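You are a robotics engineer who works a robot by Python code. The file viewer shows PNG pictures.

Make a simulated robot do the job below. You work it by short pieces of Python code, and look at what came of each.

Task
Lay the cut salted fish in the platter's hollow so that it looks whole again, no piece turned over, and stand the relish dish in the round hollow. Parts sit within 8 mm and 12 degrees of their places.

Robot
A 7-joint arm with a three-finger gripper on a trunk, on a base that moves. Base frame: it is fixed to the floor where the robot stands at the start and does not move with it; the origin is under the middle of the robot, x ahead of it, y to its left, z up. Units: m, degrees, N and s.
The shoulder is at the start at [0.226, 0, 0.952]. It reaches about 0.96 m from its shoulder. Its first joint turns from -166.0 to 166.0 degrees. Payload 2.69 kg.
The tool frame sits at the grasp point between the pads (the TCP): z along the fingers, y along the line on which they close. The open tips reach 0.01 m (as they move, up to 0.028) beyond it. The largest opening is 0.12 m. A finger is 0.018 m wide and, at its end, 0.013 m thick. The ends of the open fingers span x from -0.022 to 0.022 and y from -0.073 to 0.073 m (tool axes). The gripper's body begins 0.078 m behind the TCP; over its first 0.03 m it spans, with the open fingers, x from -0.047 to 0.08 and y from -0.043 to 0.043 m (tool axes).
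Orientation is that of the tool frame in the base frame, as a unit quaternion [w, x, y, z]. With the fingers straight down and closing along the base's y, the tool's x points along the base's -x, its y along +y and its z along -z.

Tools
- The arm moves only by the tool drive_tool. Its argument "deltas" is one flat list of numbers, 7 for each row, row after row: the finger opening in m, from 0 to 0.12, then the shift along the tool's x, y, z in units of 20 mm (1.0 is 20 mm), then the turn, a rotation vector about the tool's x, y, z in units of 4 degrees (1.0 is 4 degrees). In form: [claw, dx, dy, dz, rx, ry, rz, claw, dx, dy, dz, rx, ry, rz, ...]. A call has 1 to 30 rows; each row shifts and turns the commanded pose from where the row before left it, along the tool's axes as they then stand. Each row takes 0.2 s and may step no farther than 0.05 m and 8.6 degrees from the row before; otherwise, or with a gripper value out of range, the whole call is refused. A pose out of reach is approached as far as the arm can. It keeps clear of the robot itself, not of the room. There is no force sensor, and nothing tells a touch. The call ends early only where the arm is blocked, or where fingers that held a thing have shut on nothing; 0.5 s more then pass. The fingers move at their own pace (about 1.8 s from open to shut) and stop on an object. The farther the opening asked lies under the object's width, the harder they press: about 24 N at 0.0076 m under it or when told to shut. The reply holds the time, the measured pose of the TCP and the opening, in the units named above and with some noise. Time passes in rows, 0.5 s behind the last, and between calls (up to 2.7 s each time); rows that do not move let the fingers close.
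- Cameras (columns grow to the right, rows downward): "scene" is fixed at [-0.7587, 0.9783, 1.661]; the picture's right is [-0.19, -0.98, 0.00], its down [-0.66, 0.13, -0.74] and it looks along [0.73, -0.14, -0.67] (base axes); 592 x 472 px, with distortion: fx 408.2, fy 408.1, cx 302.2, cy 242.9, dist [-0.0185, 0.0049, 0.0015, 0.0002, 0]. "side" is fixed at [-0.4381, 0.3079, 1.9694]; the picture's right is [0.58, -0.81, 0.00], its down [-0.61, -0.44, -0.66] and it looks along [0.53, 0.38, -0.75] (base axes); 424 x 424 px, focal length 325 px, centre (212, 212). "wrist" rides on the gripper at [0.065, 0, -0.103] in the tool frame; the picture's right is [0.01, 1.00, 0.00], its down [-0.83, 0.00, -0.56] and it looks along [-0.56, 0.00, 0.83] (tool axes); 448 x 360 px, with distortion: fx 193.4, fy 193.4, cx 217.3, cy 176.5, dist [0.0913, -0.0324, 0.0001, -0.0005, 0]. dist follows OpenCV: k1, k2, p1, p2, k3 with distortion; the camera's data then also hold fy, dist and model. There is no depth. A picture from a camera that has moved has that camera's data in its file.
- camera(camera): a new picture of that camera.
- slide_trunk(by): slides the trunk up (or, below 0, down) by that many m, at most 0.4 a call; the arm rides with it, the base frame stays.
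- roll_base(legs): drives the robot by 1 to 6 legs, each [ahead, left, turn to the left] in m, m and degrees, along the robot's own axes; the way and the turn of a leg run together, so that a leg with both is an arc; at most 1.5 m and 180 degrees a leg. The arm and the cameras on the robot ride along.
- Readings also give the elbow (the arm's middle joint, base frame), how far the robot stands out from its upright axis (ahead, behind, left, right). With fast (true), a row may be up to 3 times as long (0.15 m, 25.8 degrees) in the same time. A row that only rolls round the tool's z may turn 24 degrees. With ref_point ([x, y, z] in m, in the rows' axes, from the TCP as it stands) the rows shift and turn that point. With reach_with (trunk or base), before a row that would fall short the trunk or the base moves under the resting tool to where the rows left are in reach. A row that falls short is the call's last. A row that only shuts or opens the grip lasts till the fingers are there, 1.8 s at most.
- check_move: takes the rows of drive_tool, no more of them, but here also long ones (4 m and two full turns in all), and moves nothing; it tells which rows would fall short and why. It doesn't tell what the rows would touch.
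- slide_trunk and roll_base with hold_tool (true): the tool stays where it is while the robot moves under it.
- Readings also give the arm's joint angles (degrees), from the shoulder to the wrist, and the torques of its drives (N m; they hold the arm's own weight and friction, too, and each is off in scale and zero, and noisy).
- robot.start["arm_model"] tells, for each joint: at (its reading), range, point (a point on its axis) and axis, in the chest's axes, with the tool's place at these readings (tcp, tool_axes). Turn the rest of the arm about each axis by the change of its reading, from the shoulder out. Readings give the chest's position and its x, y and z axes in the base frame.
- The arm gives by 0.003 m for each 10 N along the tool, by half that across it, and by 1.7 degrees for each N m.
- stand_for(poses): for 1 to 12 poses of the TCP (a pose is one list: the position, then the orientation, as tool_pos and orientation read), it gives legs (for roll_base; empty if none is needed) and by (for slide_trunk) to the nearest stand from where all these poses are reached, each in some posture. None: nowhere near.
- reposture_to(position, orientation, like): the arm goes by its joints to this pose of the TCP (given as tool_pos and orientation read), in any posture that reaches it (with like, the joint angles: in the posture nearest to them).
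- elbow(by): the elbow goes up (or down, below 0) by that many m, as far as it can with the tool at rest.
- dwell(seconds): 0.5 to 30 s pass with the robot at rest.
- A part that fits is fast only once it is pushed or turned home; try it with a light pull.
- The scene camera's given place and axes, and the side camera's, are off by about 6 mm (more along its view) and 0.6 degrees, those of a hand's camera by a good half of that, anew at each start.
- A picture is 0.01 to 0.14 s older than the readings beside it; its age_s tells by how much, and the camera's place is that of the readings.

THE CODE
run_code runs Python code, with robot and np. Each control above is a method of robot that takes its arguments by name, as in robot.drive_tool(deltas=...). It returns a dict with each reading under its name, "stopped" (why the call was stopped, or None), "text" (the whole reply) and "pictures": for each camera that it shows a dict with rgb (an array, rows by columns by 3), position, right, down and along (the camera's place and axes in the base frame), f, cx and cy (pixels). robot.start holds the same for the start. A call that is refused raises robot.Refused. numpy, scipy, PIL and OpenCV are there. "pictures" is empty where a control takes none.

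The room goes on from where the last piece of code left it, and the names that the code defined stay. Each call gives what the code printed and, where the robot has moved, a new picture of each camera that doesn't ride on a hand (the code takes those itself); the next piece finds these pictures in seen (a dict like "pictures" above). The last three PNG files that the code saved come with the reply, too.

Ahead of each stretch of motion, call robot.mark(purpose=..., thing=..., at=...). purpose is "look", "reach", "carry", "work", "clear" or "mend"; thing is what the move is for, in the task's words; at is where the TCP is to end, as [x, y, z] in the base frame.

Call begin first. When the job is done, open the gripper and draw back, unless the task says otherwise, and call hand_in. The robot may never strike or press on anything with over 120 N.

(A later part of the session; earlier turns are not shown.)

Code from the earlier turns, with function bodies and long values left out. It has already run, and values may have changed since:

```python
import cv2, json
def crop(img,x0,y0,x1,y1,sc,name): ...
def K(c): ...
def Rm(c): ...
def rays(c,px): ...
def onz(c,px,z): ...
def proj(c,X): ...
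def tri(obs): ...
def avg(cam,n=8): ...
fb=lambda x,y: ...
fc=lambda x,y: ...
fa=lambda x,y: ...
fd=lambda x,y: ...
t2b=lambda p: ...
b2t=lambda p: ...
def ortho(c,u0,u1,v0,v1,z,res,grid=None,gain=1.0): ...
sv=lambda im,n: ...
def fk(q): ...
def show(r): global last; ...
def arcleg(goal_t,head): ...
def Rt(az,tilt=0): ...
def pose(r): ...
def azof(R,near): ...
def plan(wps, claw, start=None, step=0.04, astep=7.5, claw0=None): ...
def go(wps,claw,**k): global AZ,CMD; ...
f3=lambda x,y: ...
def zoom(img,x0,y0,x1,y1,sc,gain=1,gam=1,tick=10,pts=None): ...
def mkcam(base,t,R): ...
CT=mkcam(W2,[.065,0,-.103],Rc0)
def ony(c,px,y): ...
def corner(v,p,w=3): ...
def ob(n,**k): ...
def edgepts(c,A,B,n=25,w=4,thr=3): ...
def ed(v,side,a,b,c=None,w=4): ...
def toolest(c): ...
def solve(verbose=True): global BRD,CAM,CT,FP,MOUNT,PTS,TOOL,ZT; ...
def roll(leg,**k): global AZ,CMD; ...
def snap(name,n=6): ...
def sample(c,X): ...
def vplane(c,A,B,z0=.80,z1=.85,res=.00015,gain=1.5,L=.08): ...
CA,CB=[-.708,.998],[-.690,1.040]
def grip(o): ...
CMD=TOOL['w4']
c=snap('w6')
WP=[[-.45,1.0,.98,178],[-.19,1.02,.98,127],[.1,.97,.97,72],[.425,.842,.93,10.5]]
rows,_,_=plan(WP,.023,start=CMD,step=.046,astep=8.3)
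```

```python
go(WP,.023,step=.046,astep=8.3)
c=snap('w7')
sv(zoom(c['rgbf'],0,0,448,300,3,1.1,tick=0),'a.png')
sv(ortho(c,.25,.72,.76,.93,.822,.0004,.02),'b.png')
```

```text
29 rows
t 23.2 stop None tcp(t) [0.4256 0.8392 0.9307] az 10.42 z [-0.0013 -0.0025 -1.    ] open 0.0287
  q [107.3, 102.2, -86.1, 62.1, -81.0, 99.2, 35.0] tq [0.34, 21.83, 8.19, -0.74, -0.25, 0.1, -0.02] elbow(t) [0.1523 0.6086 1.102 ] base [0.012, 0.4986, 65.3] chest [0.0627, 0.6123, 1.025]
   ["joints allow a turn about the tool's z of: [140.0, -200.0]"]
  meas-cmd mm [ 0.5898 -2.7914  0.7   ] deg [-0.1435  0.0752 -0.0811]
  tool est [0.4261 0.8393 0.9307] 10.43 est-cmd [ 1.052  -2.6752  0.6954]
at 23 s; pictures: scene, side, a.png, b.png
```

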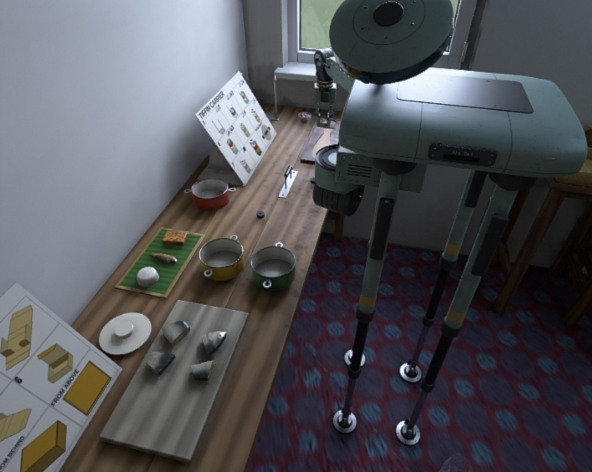

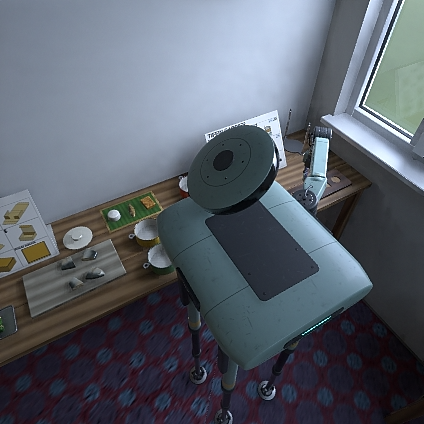

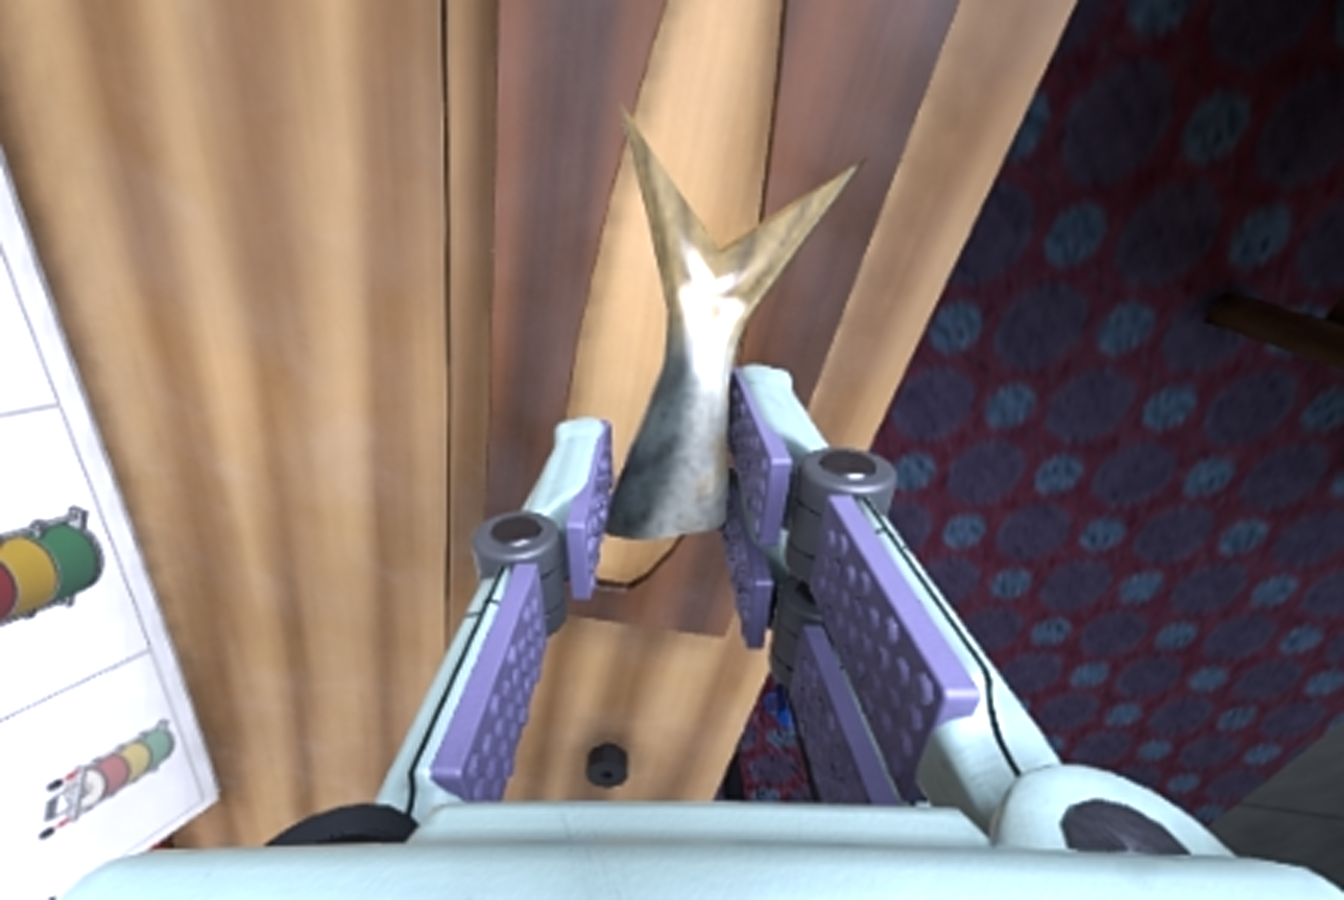

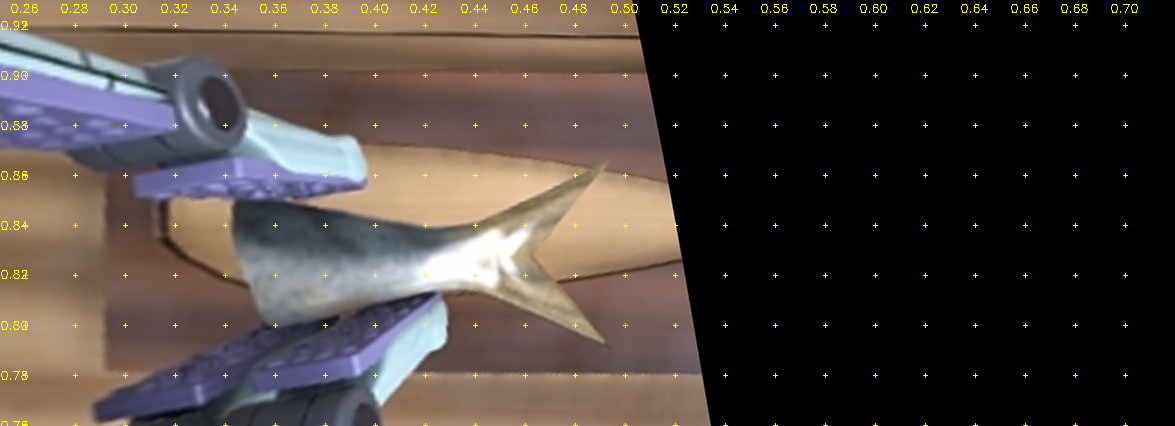

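```python
roll([0,-.085,0])
c=snap('w8')
sv(zoom(c['rgbf'],0,0,448,300,3,1.1,tick=0),'a.png')
sv(np.vstack([ortho(CAM[k],.25,.72,.76,.93,.820,.0004,.02) for k in ('w7','w8','sd')]),'b.png')
```

```text
t 24.7 stop None tcp(t) [0.5109 0.8386 0.9298] az 10.42 z [-0.0013 -0.0025 -1.    ] open 0.0287
  q [107.3, 102.2, -86.1, 62.2, -81.0, 99.2, 35.0] tq [-0.23, 21.63, 8.15, -1.32, -0.08, 0.29, -0.11] elbow(t) [0.2401 0.6125 1.1032] base [0.0883, 0.4608, 65.5] chest [0.1385, 0.5786, 1.0245]
[]
  tool est [0.5113 0.8388 0.9304] 10.51 est-cmd [0.3633 0.1926 0.582 ]
at 25 s; pictures: scene, side, a.png, b.png
```

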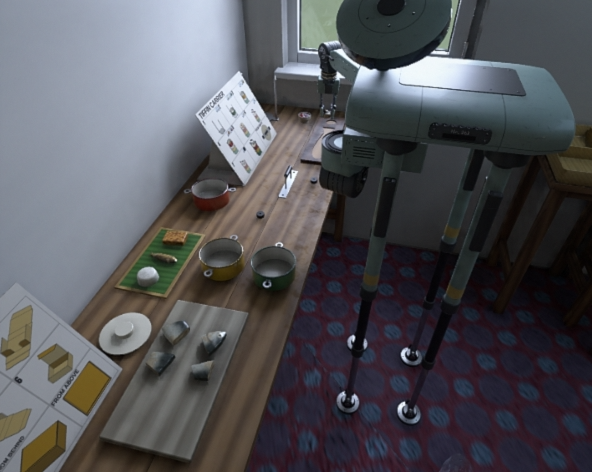

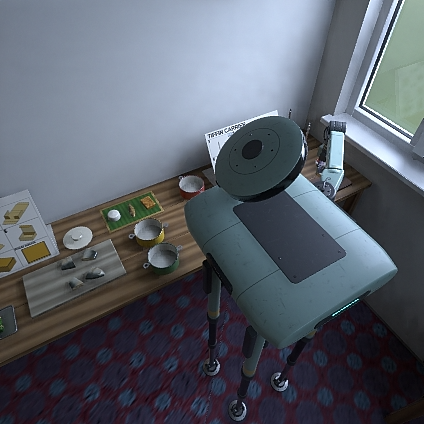

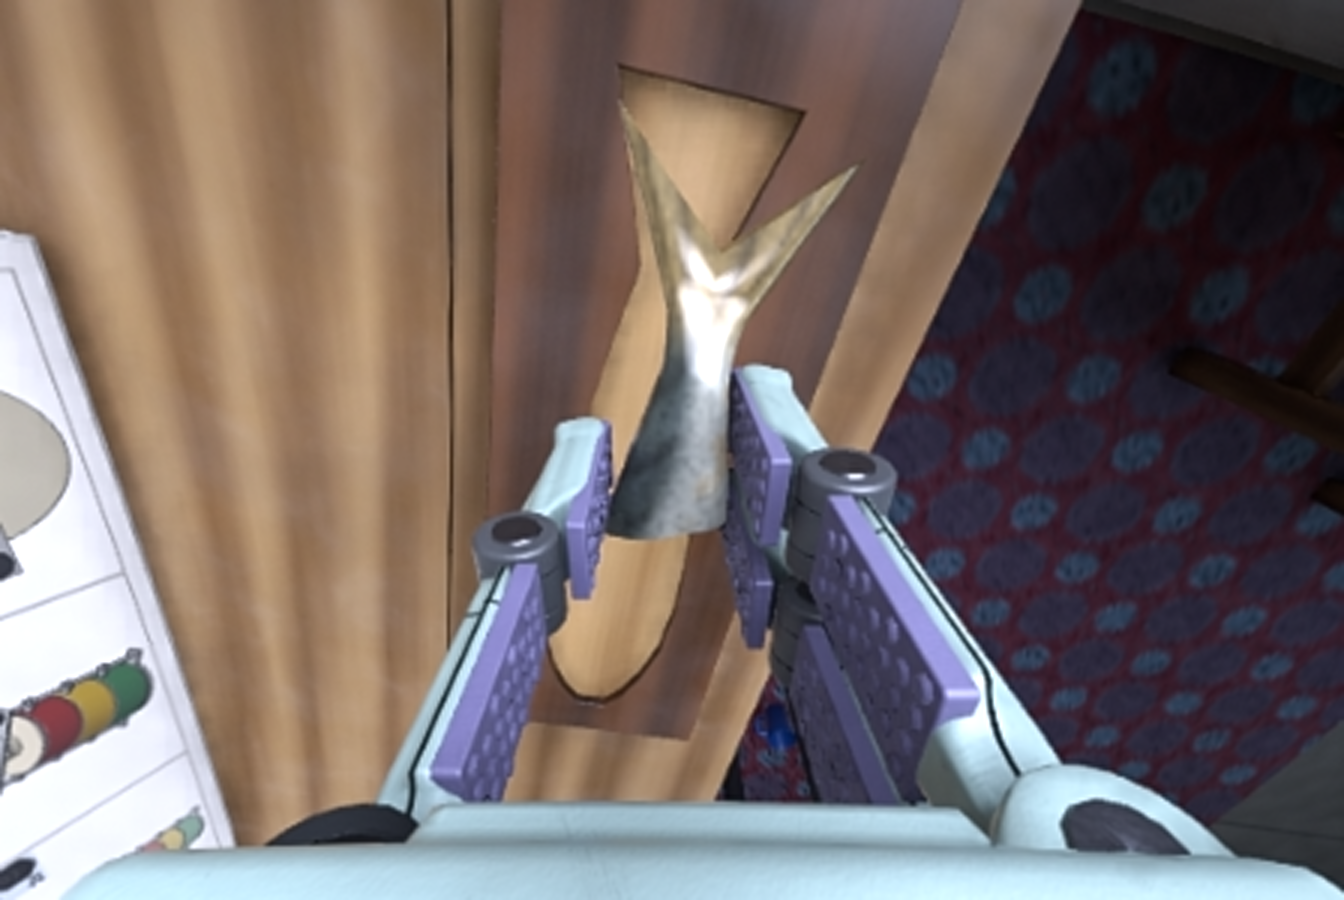

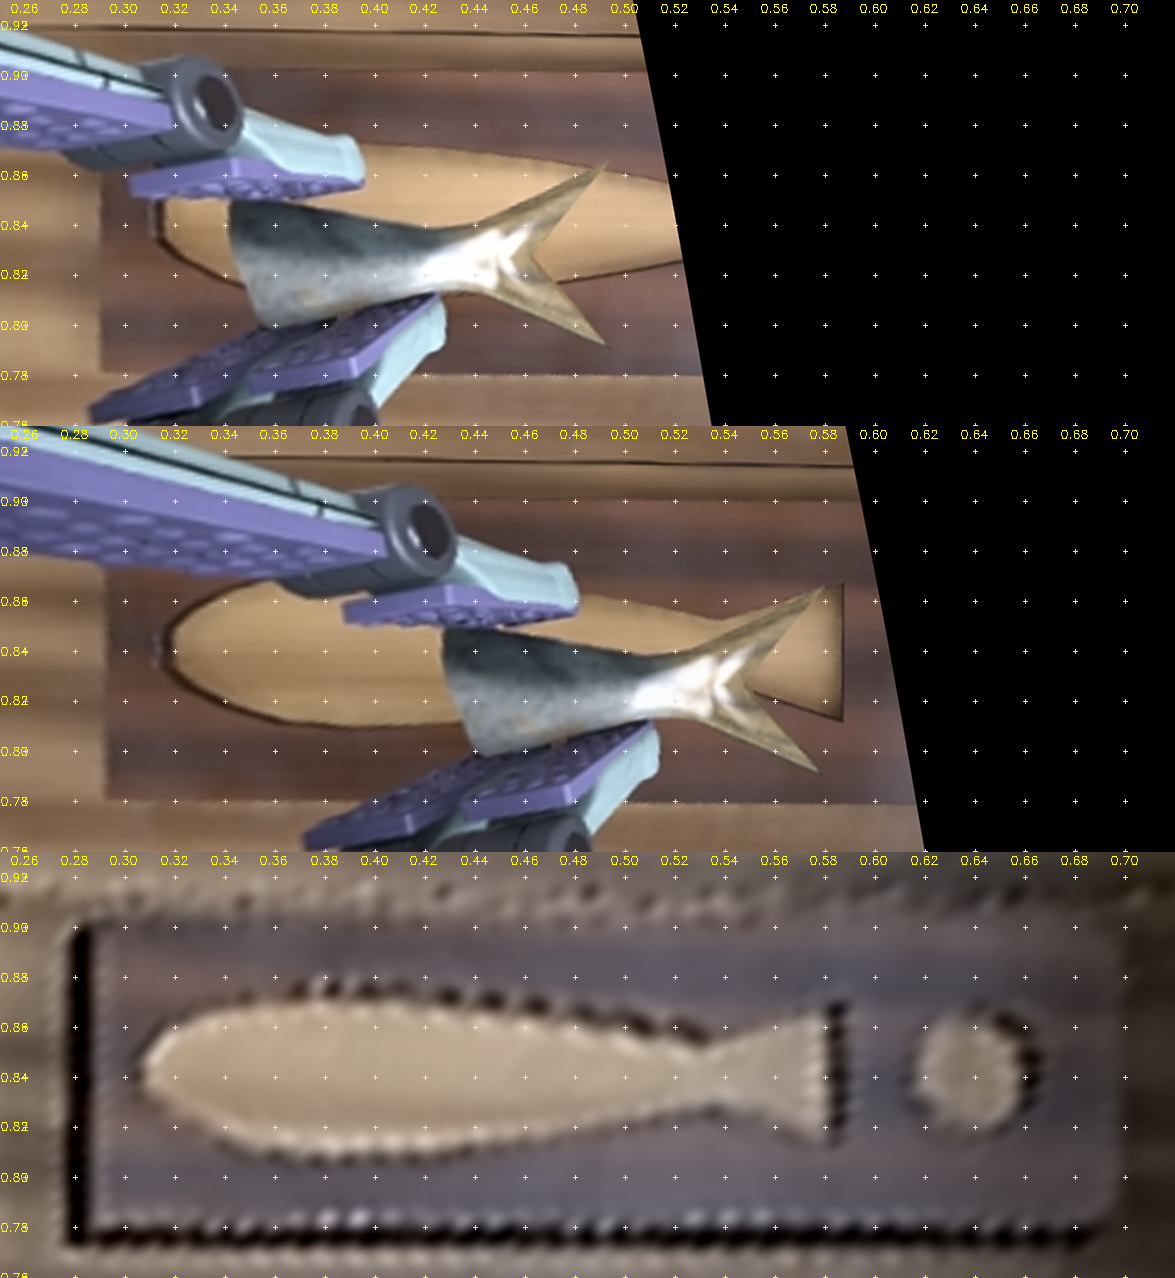

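```python
ob('p2',w7=f3(724,636),w8=f3(690,740))
ob('knob',w7=f3(606,775))
ob('hc1',w8=f3(617,63),sd=fc(596,401));ob('hc2',w8=f3(805,111),sd=fc(655,451))
ob('bc2',w6=f3(140,398))
ob('yc1',w6=f3(896,484));ob('yc2',w6=f3(1088,369))
ed('w6','u1',.87,.99,c=CAM['w6']);ed('w6','v1',-.85,-.72,c=CAM['w6']);ed('w6','u0',.98,1.05,c=CAM['w6'])
solve()
sv(np.vstack([ortho(CAM[k],-.74,-.53,.87,.97,.821,.00018,.01,1.3) for k in ('w2','w6')]),'a.png')
sv(np.vstack([ortho(CAM[k],-.74,-.53,.97,1.06,.821,.00018,.01,1.3) for k in ('w2','w3')]),'b.png')
sv(np.vstack([np.hstack([ortho(CAM[k],.28,.38,.79,.89,.819,.00016,.01) for k in ('w7','w8')]),ortho(CAM['w8'],.41,.61,.79,.89,.819,.00016,.01)[:,:1250]]),'c.png')
```

```text
fing rms 0.3295780749333129 [[ 0.3  0.2 -0.4 -0.3 -0.4  0.4  0.3 -0.1 -0.2  0.2 -0.   0.1  0.2  0.4 -0.2  0.2  0.3  0.7  0.6  0.4 -0.3 -0.8 -0.3 -0.2]
 [ 0.1 -0.1  0.5 -0.5  0.3 -0.   0.2 -0.1 -0.4 -0.1 -0.2  0.2  0.4 -0.3  0.4 -0.3  0.3 -0.1 -0.  -0.6 -0.2  0.2  0.3  0.1]]
w6 yc1 [-1.5748 -1.2455]
mount [ 0.0658 -0.0032 -0.105 ] [ 0.3503 -0.0132  0.09  ] sd [0.0004 0.0002 0.0009 0.0015 0.0021 0.0012] board [-0.8573 -0.4834  0.859   1.0612  0.0046  0.8102] f [0.0001 0.0462 0.0088 0.013  0.0019 0.0261 0.0101]
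sc [-9.2309 -1.0264  3.6659] [-0.0855  0.4451 -0.018 ]
sd [ 1.7681 -3.5376  1.6995] [-0.0689  0.0621  0.0989]
w1 [ 0.0371  0.2716 -0.3353] [-0.0004 -0.0111 -0.0046]
w2 [ 0.2371 -0.4139 -0.1369] [-0.032  -0.0295  0.0171]
w3 [ 0.2262  0.5893 -0.027 ] [ 0.0099  0.0041 -0.0304]
w4 [-0.6127 -0.1986  0.2972] [0.0079 0.0084 0.0141]
w6 [ 0.0933 -0.1227  0.132 ] [-0.0341  0.011  -0.0042]
w7 [ 0.0007 -0.4479 -0.0409] [-0.0147 -0.0018  0.0216]
w8 [-0.0048  0.3777  0.0776] [ 0.0138  0.0067 -0.0291]
bc1 [-0.4858  1.0593  0.8136]
bc2 [-0.4833  0.8618  0.8122]
dish [0.6555 0.9708 0.8341]
eye [-0.5798  0.9004  0.8346]
hc1 [0.5873 0.8681 0.8188]
hc2 [0.5867 0.8125 0.8209]
knob [0.1613 0.8229 0.8174]
knob2 [-0.0805  0.9544  0.8163]
mat1 [-0.4786  1.1007  0.8022]
mat2 [-0.4773  1.2587  0.8051]
p1 [0.2862 0.9016 0.8203]
p2 [0.2896 0.7801 0.8181]
p3 [0.6974 0.7822 0.8166]
round [0.6412 0.8417 0.8189]
tf [-0.8041  0.9649  0.815 ]
tn1 [-0.7739  0.9547  0.8163]
tn2 [-0.8203  0.9373  0.8162]
tt1 [-0.7218  0.9419  0.8163]
tt2 [-0.7688  0.9287  0.8181]
yc1 [-0.7319  1.1079  0.8118]
yc2 [-0.822   1.1095  0.8105]
at 25 s; pictures: a.png, b.png, c.png
```

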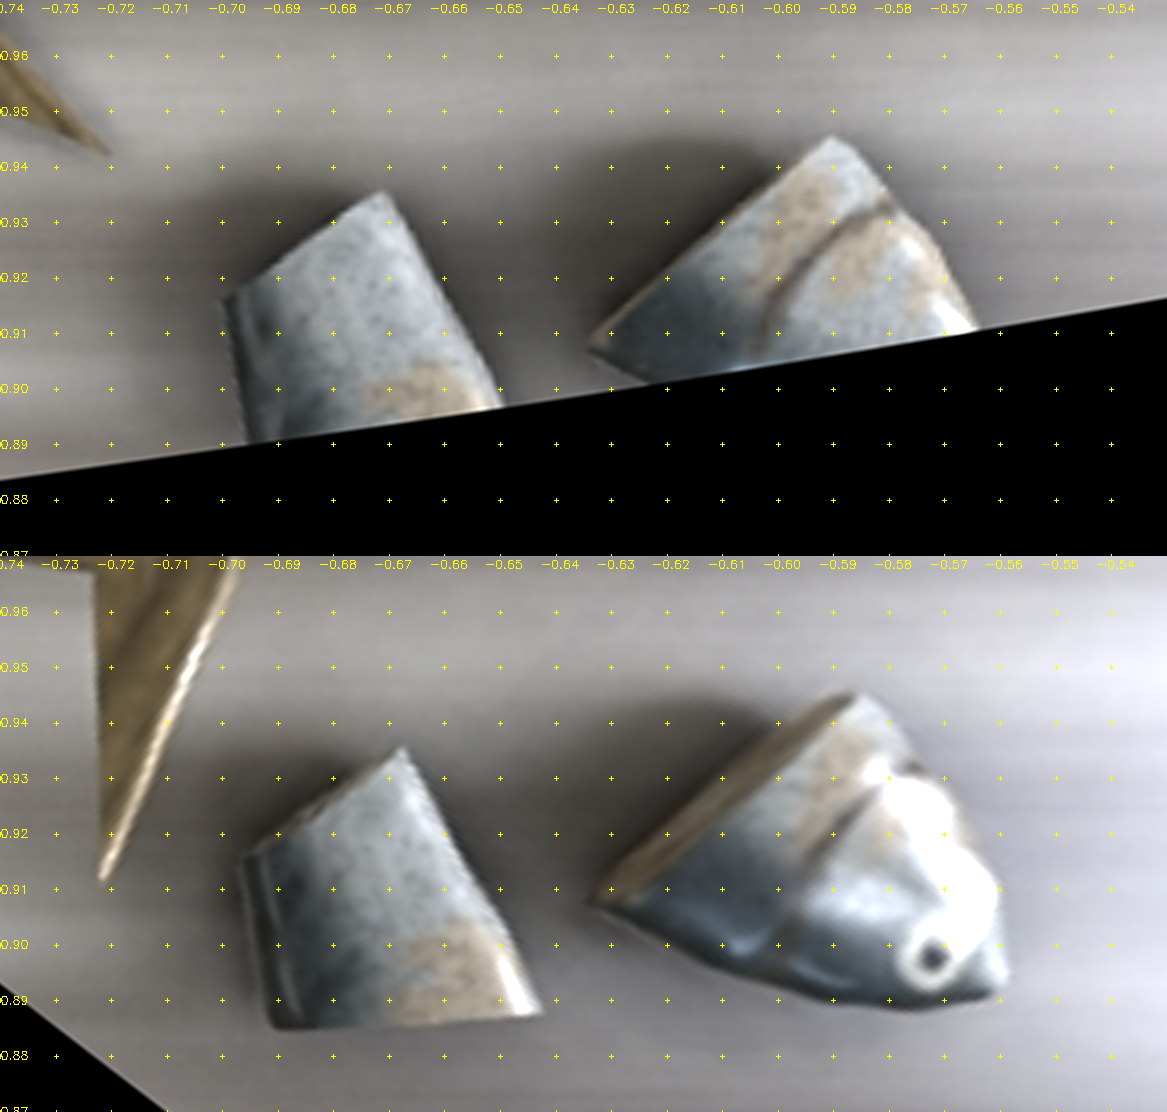

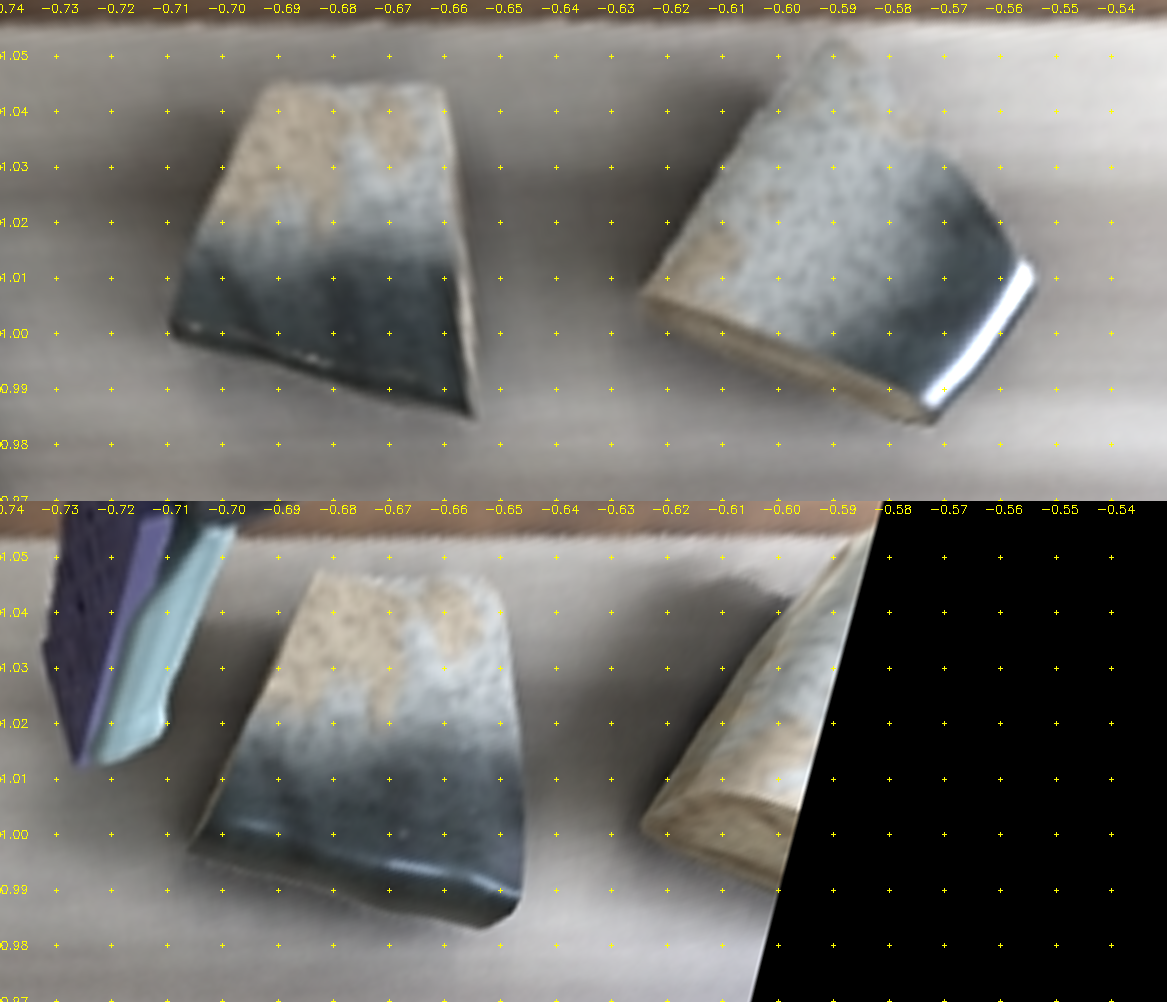

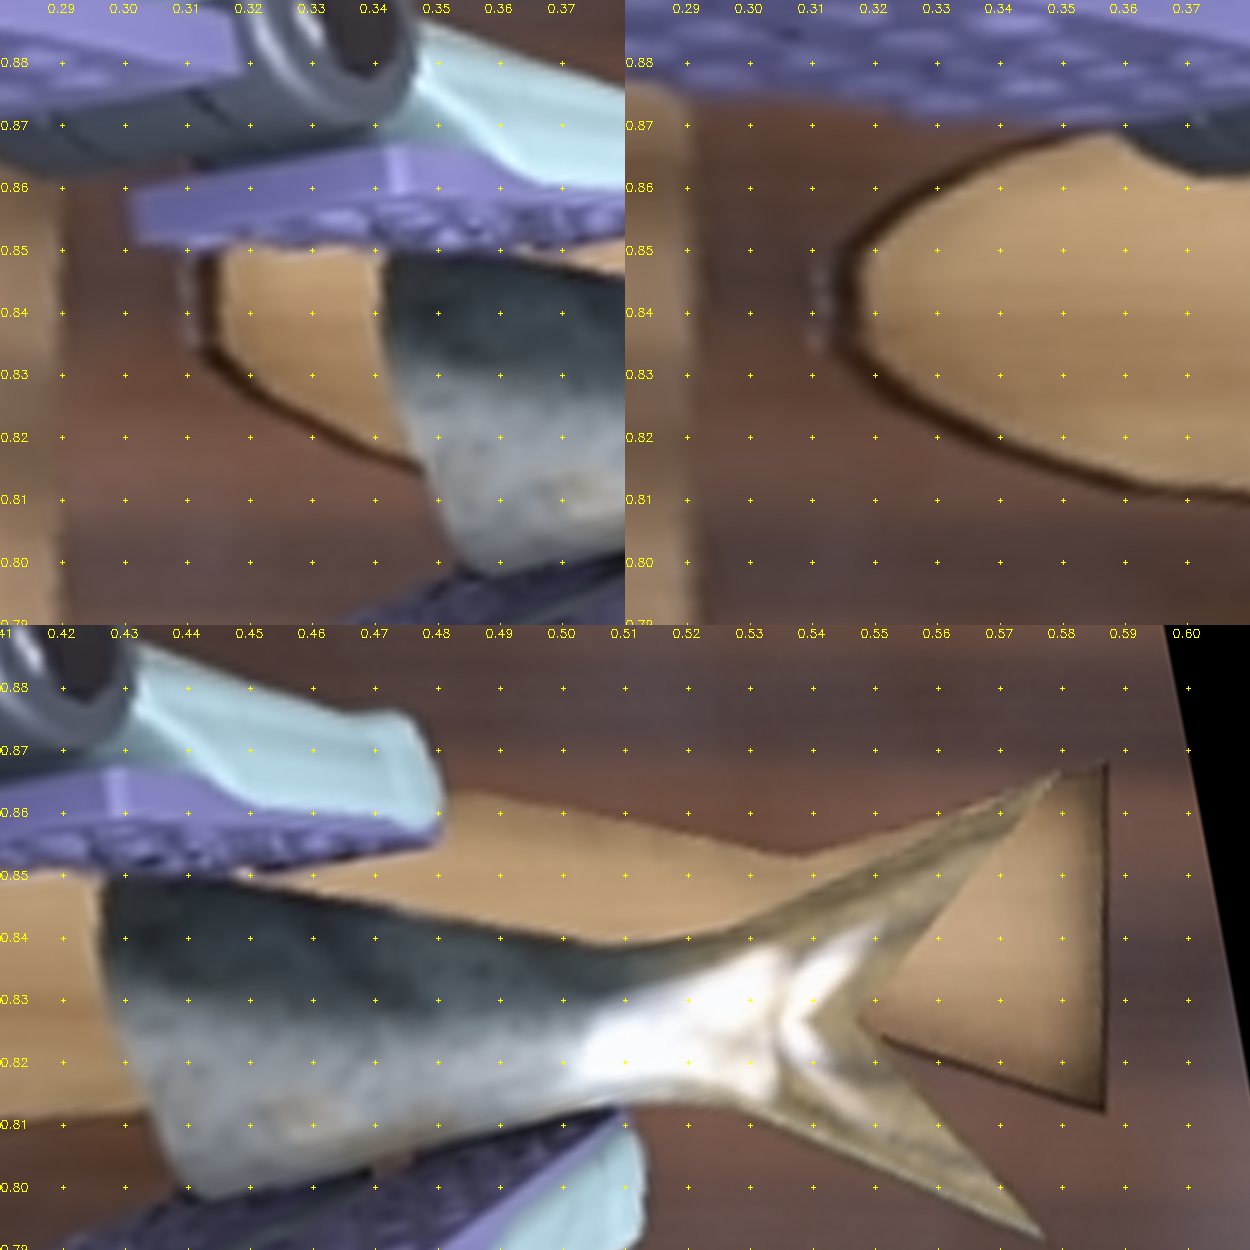

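```python
def intool(px,z):
    return onz(CT,px,z)
for z in (.029,.031,.033):
    X=intool([f3(620,101),f3(864,159),f3(718,250)],z);print(z,X,np.linalg.norm(X[0]-X[1]))
X5=intool([(206.7,33.3),(289,52.3),(240.3,83.7)],.0292);print(X5,np.linalg.norm(X5[0]-X5[1]))
vline=lambda u:.8400+(.587-u)*.0061
def target(pt_tool,dir_tool,u,ang=-.35,v=None):
    # tool pose that brings a tool-frame point to (u, centre line), with dir_tool along the fish's tail direction
    a=np.degrees(np.arctan2(dir_tool[1],dir_tool[0]));az=ang+a
    off=b2t(Rt(az)@np.r_[pt_tool[:2],0]);return u-off[0],(vline(u) if v is None else v)-off[1],az
X=intool([f3(620,101),f3(864,159)],.0305);d=X[1]-X[0];mid=X.mean(0)
tu,tv,taz=target(mid,[d[1],-d[0]],.585);print(tu,tv,taz)
CMD=TOOL['w8']
go([[tu,tv,.859,taz]],.023,step=.025)
c=snap('w9')
sv(zoom(c['rgbf'],60,0,380,280,4,1.1,tick=0),'a.png')
sv(ortho(c,.29,.61,.79,.89,.819,.00025,.01),'b.png')
```

```text
0.029 [[ 0.0697 -0.01    0.029 ]
 [ 0.0609  0.0359  0.029 ]
 [ 0.0459  0.0095  0.029 ]] 0.04677126445342707
0.031 [[ 0.0697 -0.0101  0.031 ]
 [ 0.0608  0.0365  0.031 ]
 [ 0.0456  0.0096  0.031 ]] 0.04746917647803543
0.033 [[ 0.0698 -0.0102  0.033 ]
 [ 0.0608  0.0371  0.033 ]
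 [ 0.0453  0.0098  0.033 ]] 0.0481670885026438
[[ 0.0697 -0.0098  0.0292]
 [ 0.0611  0.0367  0.0292]
 [ 0.0455  0.0103  0.0292]] 0.047316394456678505
0.5184266124417904 0.8410931120772694 10.429727735909157
5 rows
t 26.2 stop None tcp(t) [0.5178 0.8415 0.859 ] az 10.42 z [-0.0013 -0.0025 -1.    ] open 0.0287
  q [107.4, 96.9, -89.4, 63.4, -84.1, 93.7, 35.2] tq [0.29, 22.38, 8.68, -0.44, -0.13, 0.17, -0.02] elbow(t) [0.2415 0.608  1.0672] base [0.0887, 0.4607, 65.5] chest [0.1387, 0.5785, 1.0245]
   ["joints allow a turn about the tool's z of: [140.0, -200.0]"]
  meas-cmd mm [-0.6723  0.3963  0.    ] deg [-0.1435  0.0753 -0.0108]
  tool est [0.5182 0.8407 0.8594] 10.43 est-cmd [-0.2335 -0.389   0.3507]
at 26 s; pictures: scene, side, a.png, b.png
```

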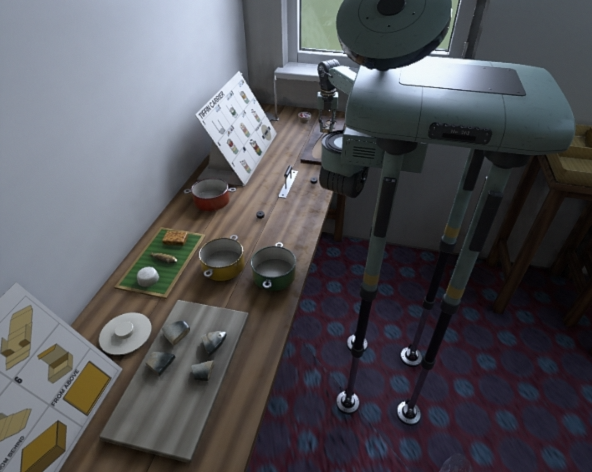

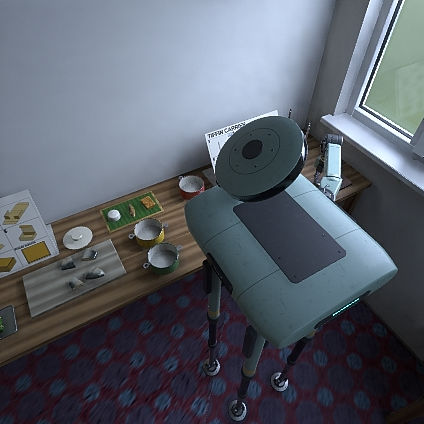

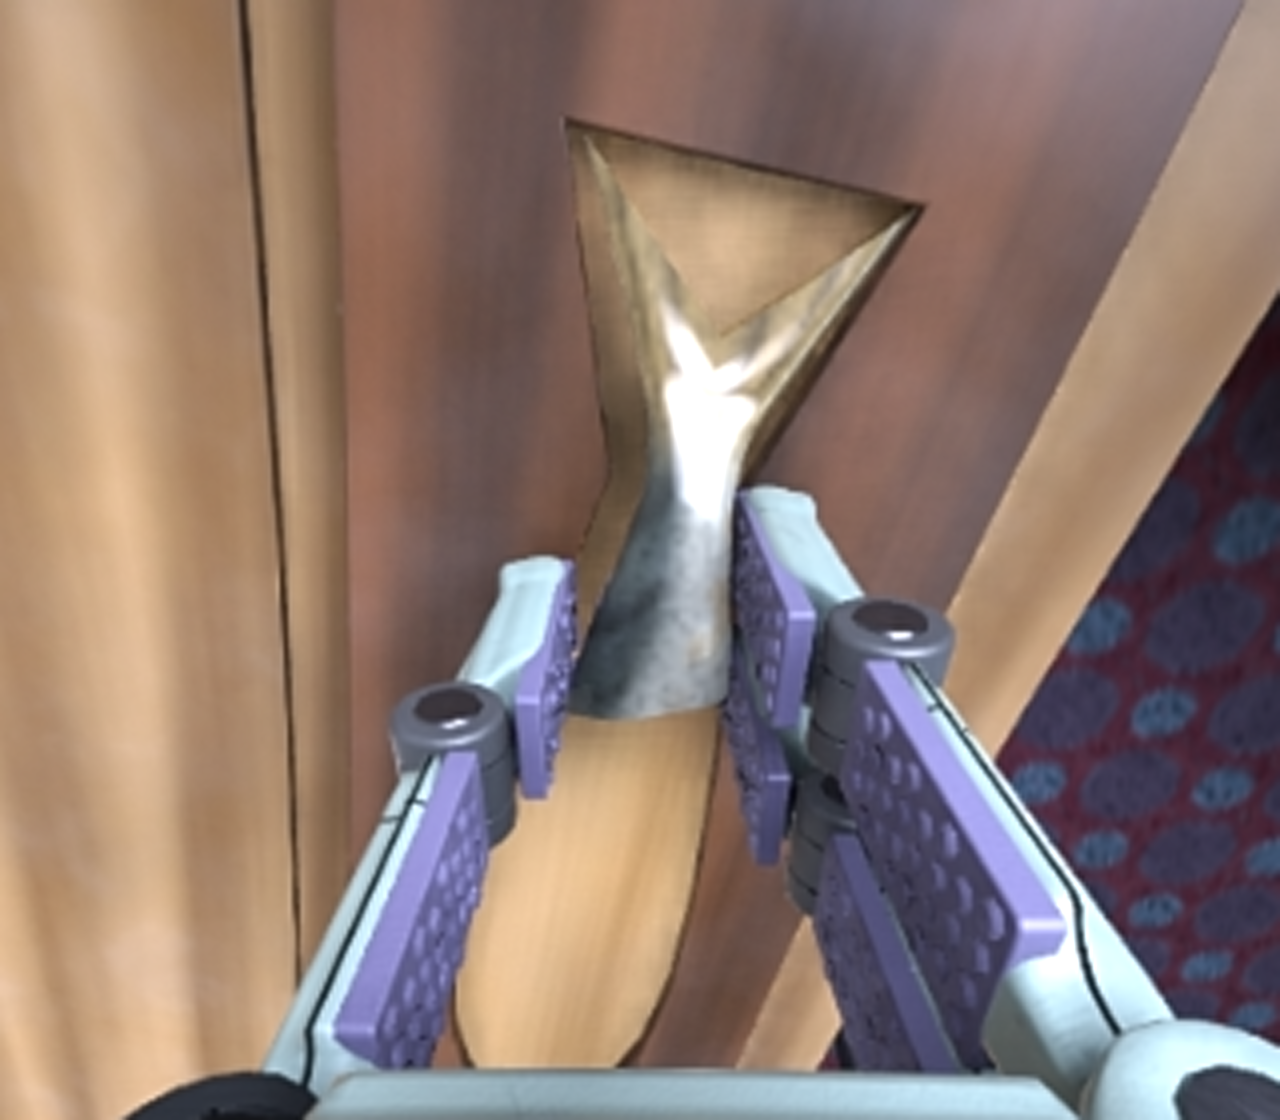

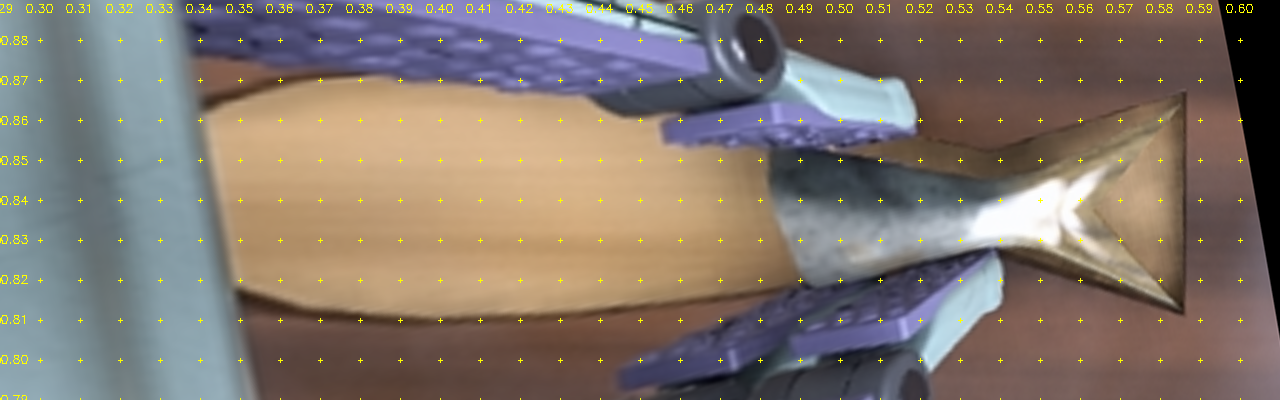

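```python
f4=lambda x,y,x0=60,y0=0:(x0+(x+.5)/4-.5,y0+(y+.5)/4-.5)
ob('hc1',w9=f4(563,116));ob('hc2',w9=f4(928,204))
solve(False)
print(MOUNT[0],b2t(PTS['hc1']),b2t(PTS['hc2']),b2t(PTS['p2']),BRD,b2t(TOOL['w9'][0]))
p,R=TOOL['w9'];print(b2t(p+X@R.T))
sv(np.vstack([ortho(CAM['w9'],.44,.61,.80,.88,z,.00015,.01) for z in (.819,.829)]),'b.png')
```

```text
[ 0.0658 -0.0032 -0.105 ] [0.5868 0.8676 0.8206] [0.5863 0.8124 0.8223] [0.2899 0.7801 0.8186] [-0.8573 -0.4834  0.859   1.0613  0.0046  0.8102] [0.5185 0.841  0.8593]
[[0.5852 0.8635 0.8287]
 [0.5849 0.8162 0.8289]]
at 26 s; pictures: b.png
```

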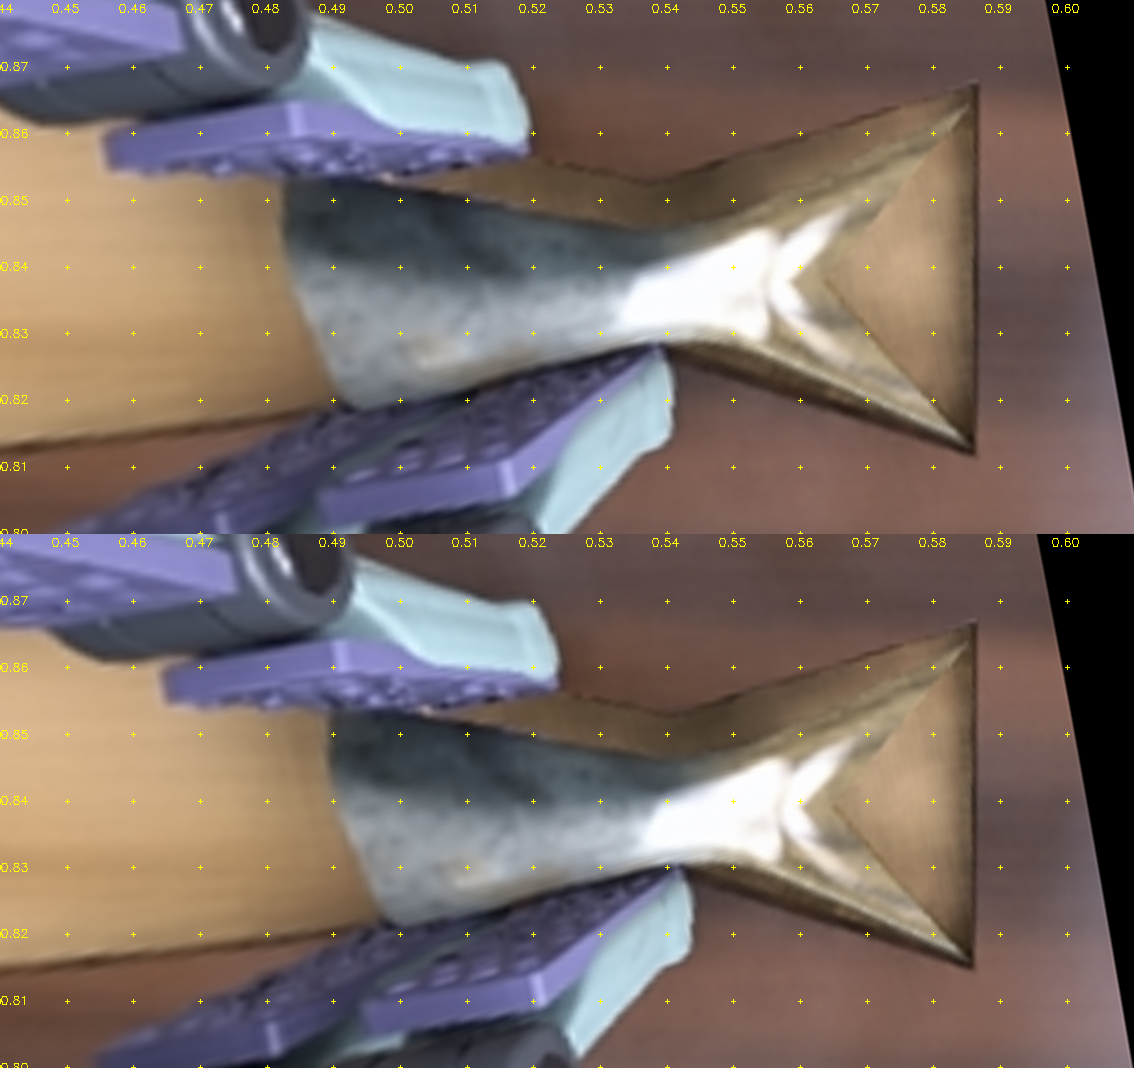

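```python
robot.mark(purpose='carry',thing='tail piece of the salted fish',at=t2b([tu-.0012,tv,.849]).tolist())
go([[tu-.0012,tv+.0002,.849,taz]],.023,step=.012)
c=snap('w10')
sv(zoom(c['rgbf'],60,0,380,280,4,1.1,tick=0),'a.png')
sv(ortho(c,.44,.61,.80,.88,.820,.00015,.01),'b.png')
```

```text
3 rows
t 27.3 stop None tcp(t) [0.5161 0.8415 0.8472] az 10.42 z [-0.0013 -0.0025 -1.    ] open 0.0287
  q [107.6, 96.1, -89.9, 64.2, -84.5, 92.9, 35.7] tq [-0.04, 22.26, 8.73, -0.35, -0.1, 0.21, -0.02] elbow(t) [0.2439 0.6047 1.0633] base [0.0887, 0.4606, 65.5] chest [0.1387, 0.5784, 1.0245]
   ["joints allow a turn about the tool's z of: [140.0, -200.0]"]
  meas-cmd mm [-1.1274  0.2199 -1.8   ] deg [-0.1435  0.0753 -0.0108]
  tool est [0.5168 0.841  0.8479] 10.52 est-cmd [-0.4718 -0.3373 -1.1368]
at 27 s; pictures: scene, side, a.png, b.png
```

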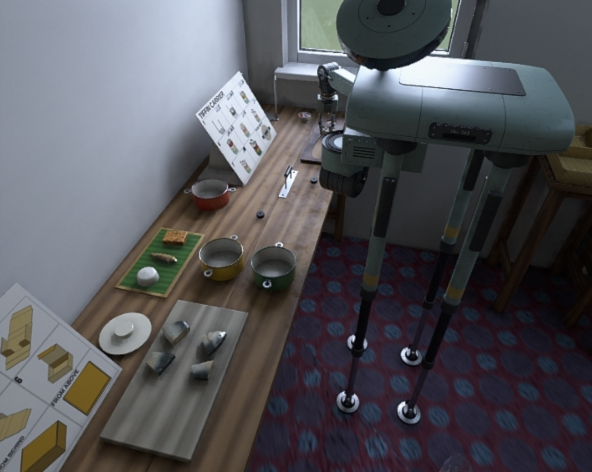

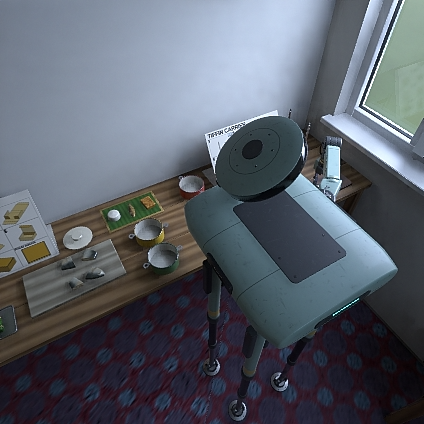

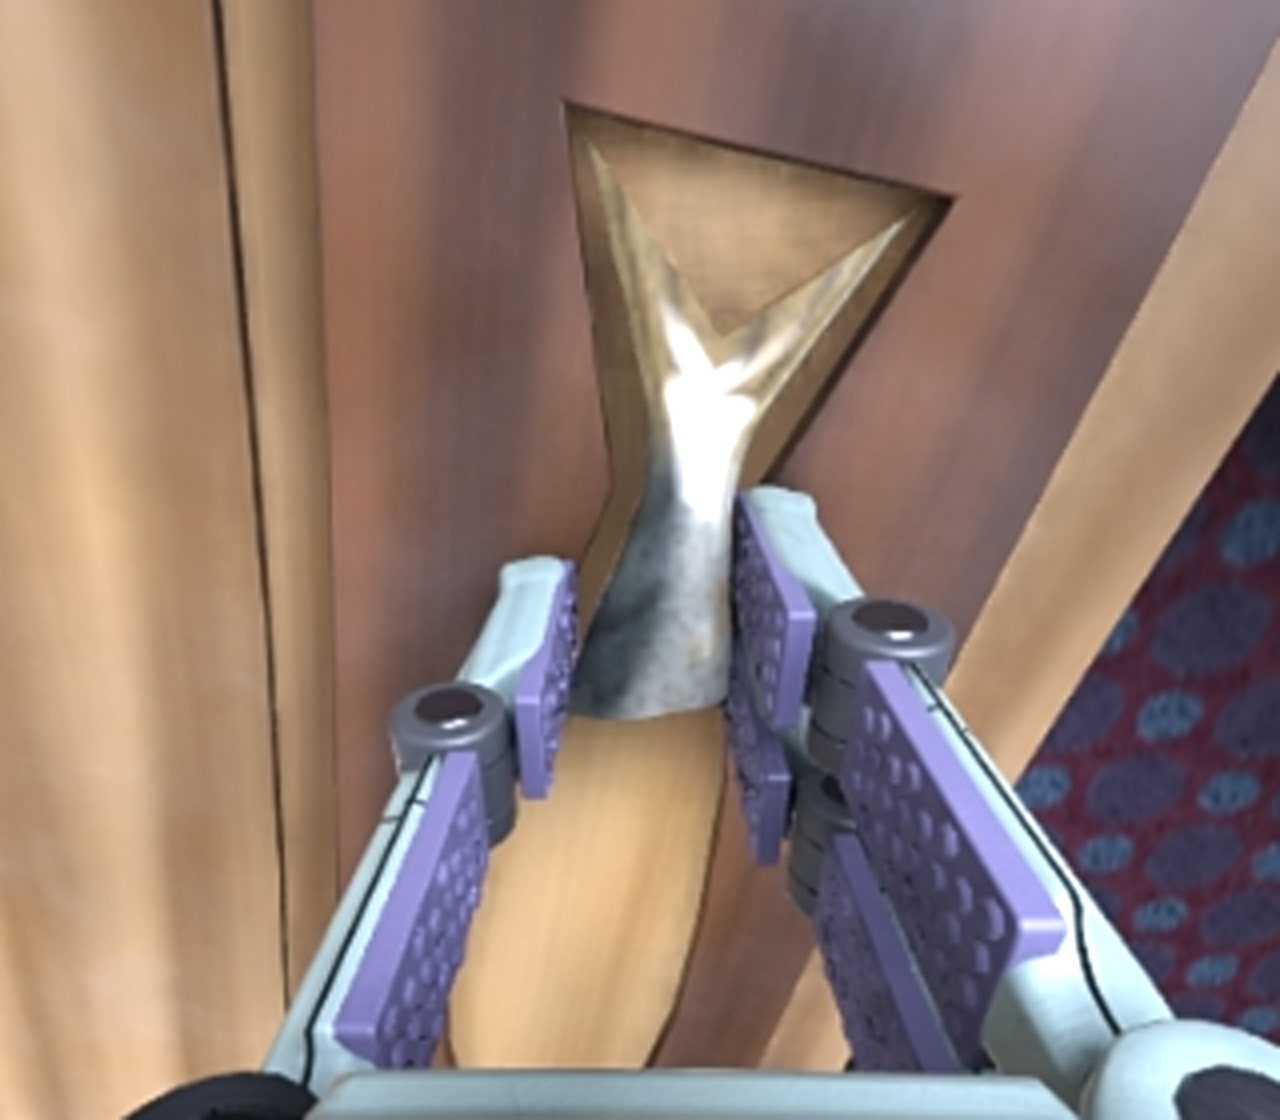

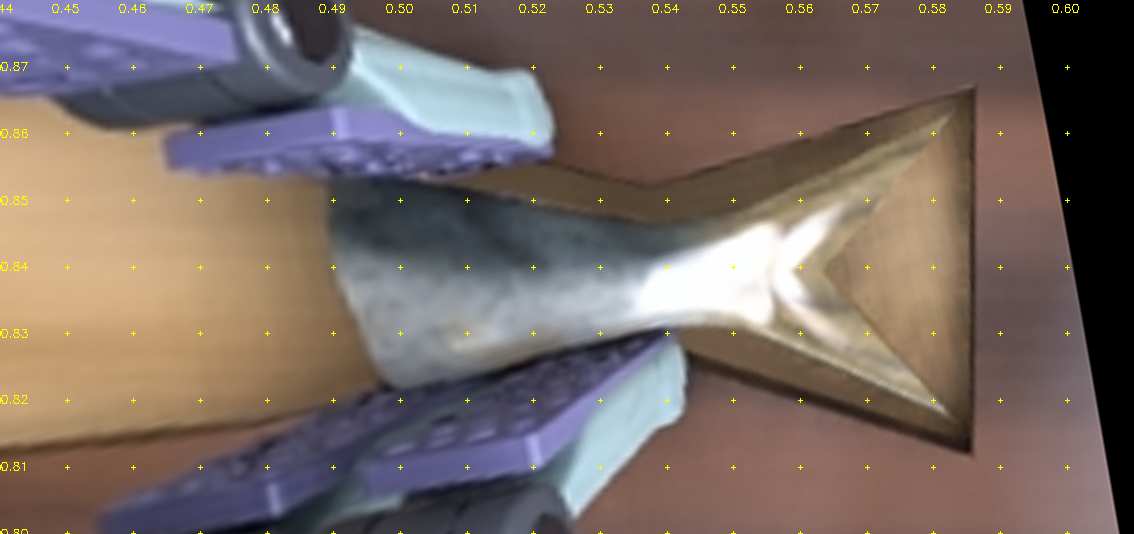

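```python
robot.mark(purpose='clear',thing='tail piece of the salted fish',at=t2b([tu,tv,.90]).tolist())
grip(.052)
go([[tu-.002,tv+.001,.895,taz]],.052,step=.03)
c=snap('w11')
sv(ortho(c,.29,.61,.79,.89,.821,.00025,.01),'b.png')
sv(zoom(c['rgbf'],60,0,380,280,3,1.1,tick=0),'a.png')
WP=[[.40,.865,.945,22],[.15,.98,.98,48],[-.11,1.02,.98,70],[-.40,.99,.975,96],[-.60,.935,.93,113],[-.677,.906,.885,117.5]]
rows,_,_=plan(WP,.052,start=CMD,step=.048,astep=8.3);print(len(rows)//7,robot.check_move(deltas=rows[:210])['text'])
```

```text
t 28.0 stop None tcp(t) [0.5161 0.8416 0.8474] az 10.42 z [-0.0013 -0.0025 -1.    ] open 0.0521
  q [107.6, 96.1, -89.9, 64.2, -84.5, 92.9, 35.7] tq [-0.22, 21.63, 8.45, -0.47, -0.17, 0.2, -0.05] elbow(t) [0.2439 0.6047 1.0633] base [0.0887, 0.4606, 65.5] chest [0.1387, 0.5785, 1.0245]
3 rows
t 29.1 stop None tcp(t) [0.515  0.8405 0.8945] az 10.42 z [-0.0019 -0.0006 -1.    ] open 0.0521
  q [107.1, 99.7, -87.9, 62.6, -82.3, 96.4, 35.0] tq [-0.43, 21.14, 8.16, -1.1, -0.19, 0.21, -0.08] elbow(t) [0.2413 0.6136 1.0861] base [0.0887, 0.4606, 65.5] chest [0.1387, 0.5785, 1.0245]
   ["joints allow a turn about the tool's z of: [140.0, -200.0]"]
  meas-cmd mm [-1.3994 -1.6101 -0.5   ] deg [-0.0341  0.1094 -0.0108]
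  tool est [0.5159 0.8407 0.8954] 10.48 est-cmd [-0.5309 -1.4108  0.437 ]
29 every row is in reach
at 29 s; pictures: scene, side, b.png, a.png
```

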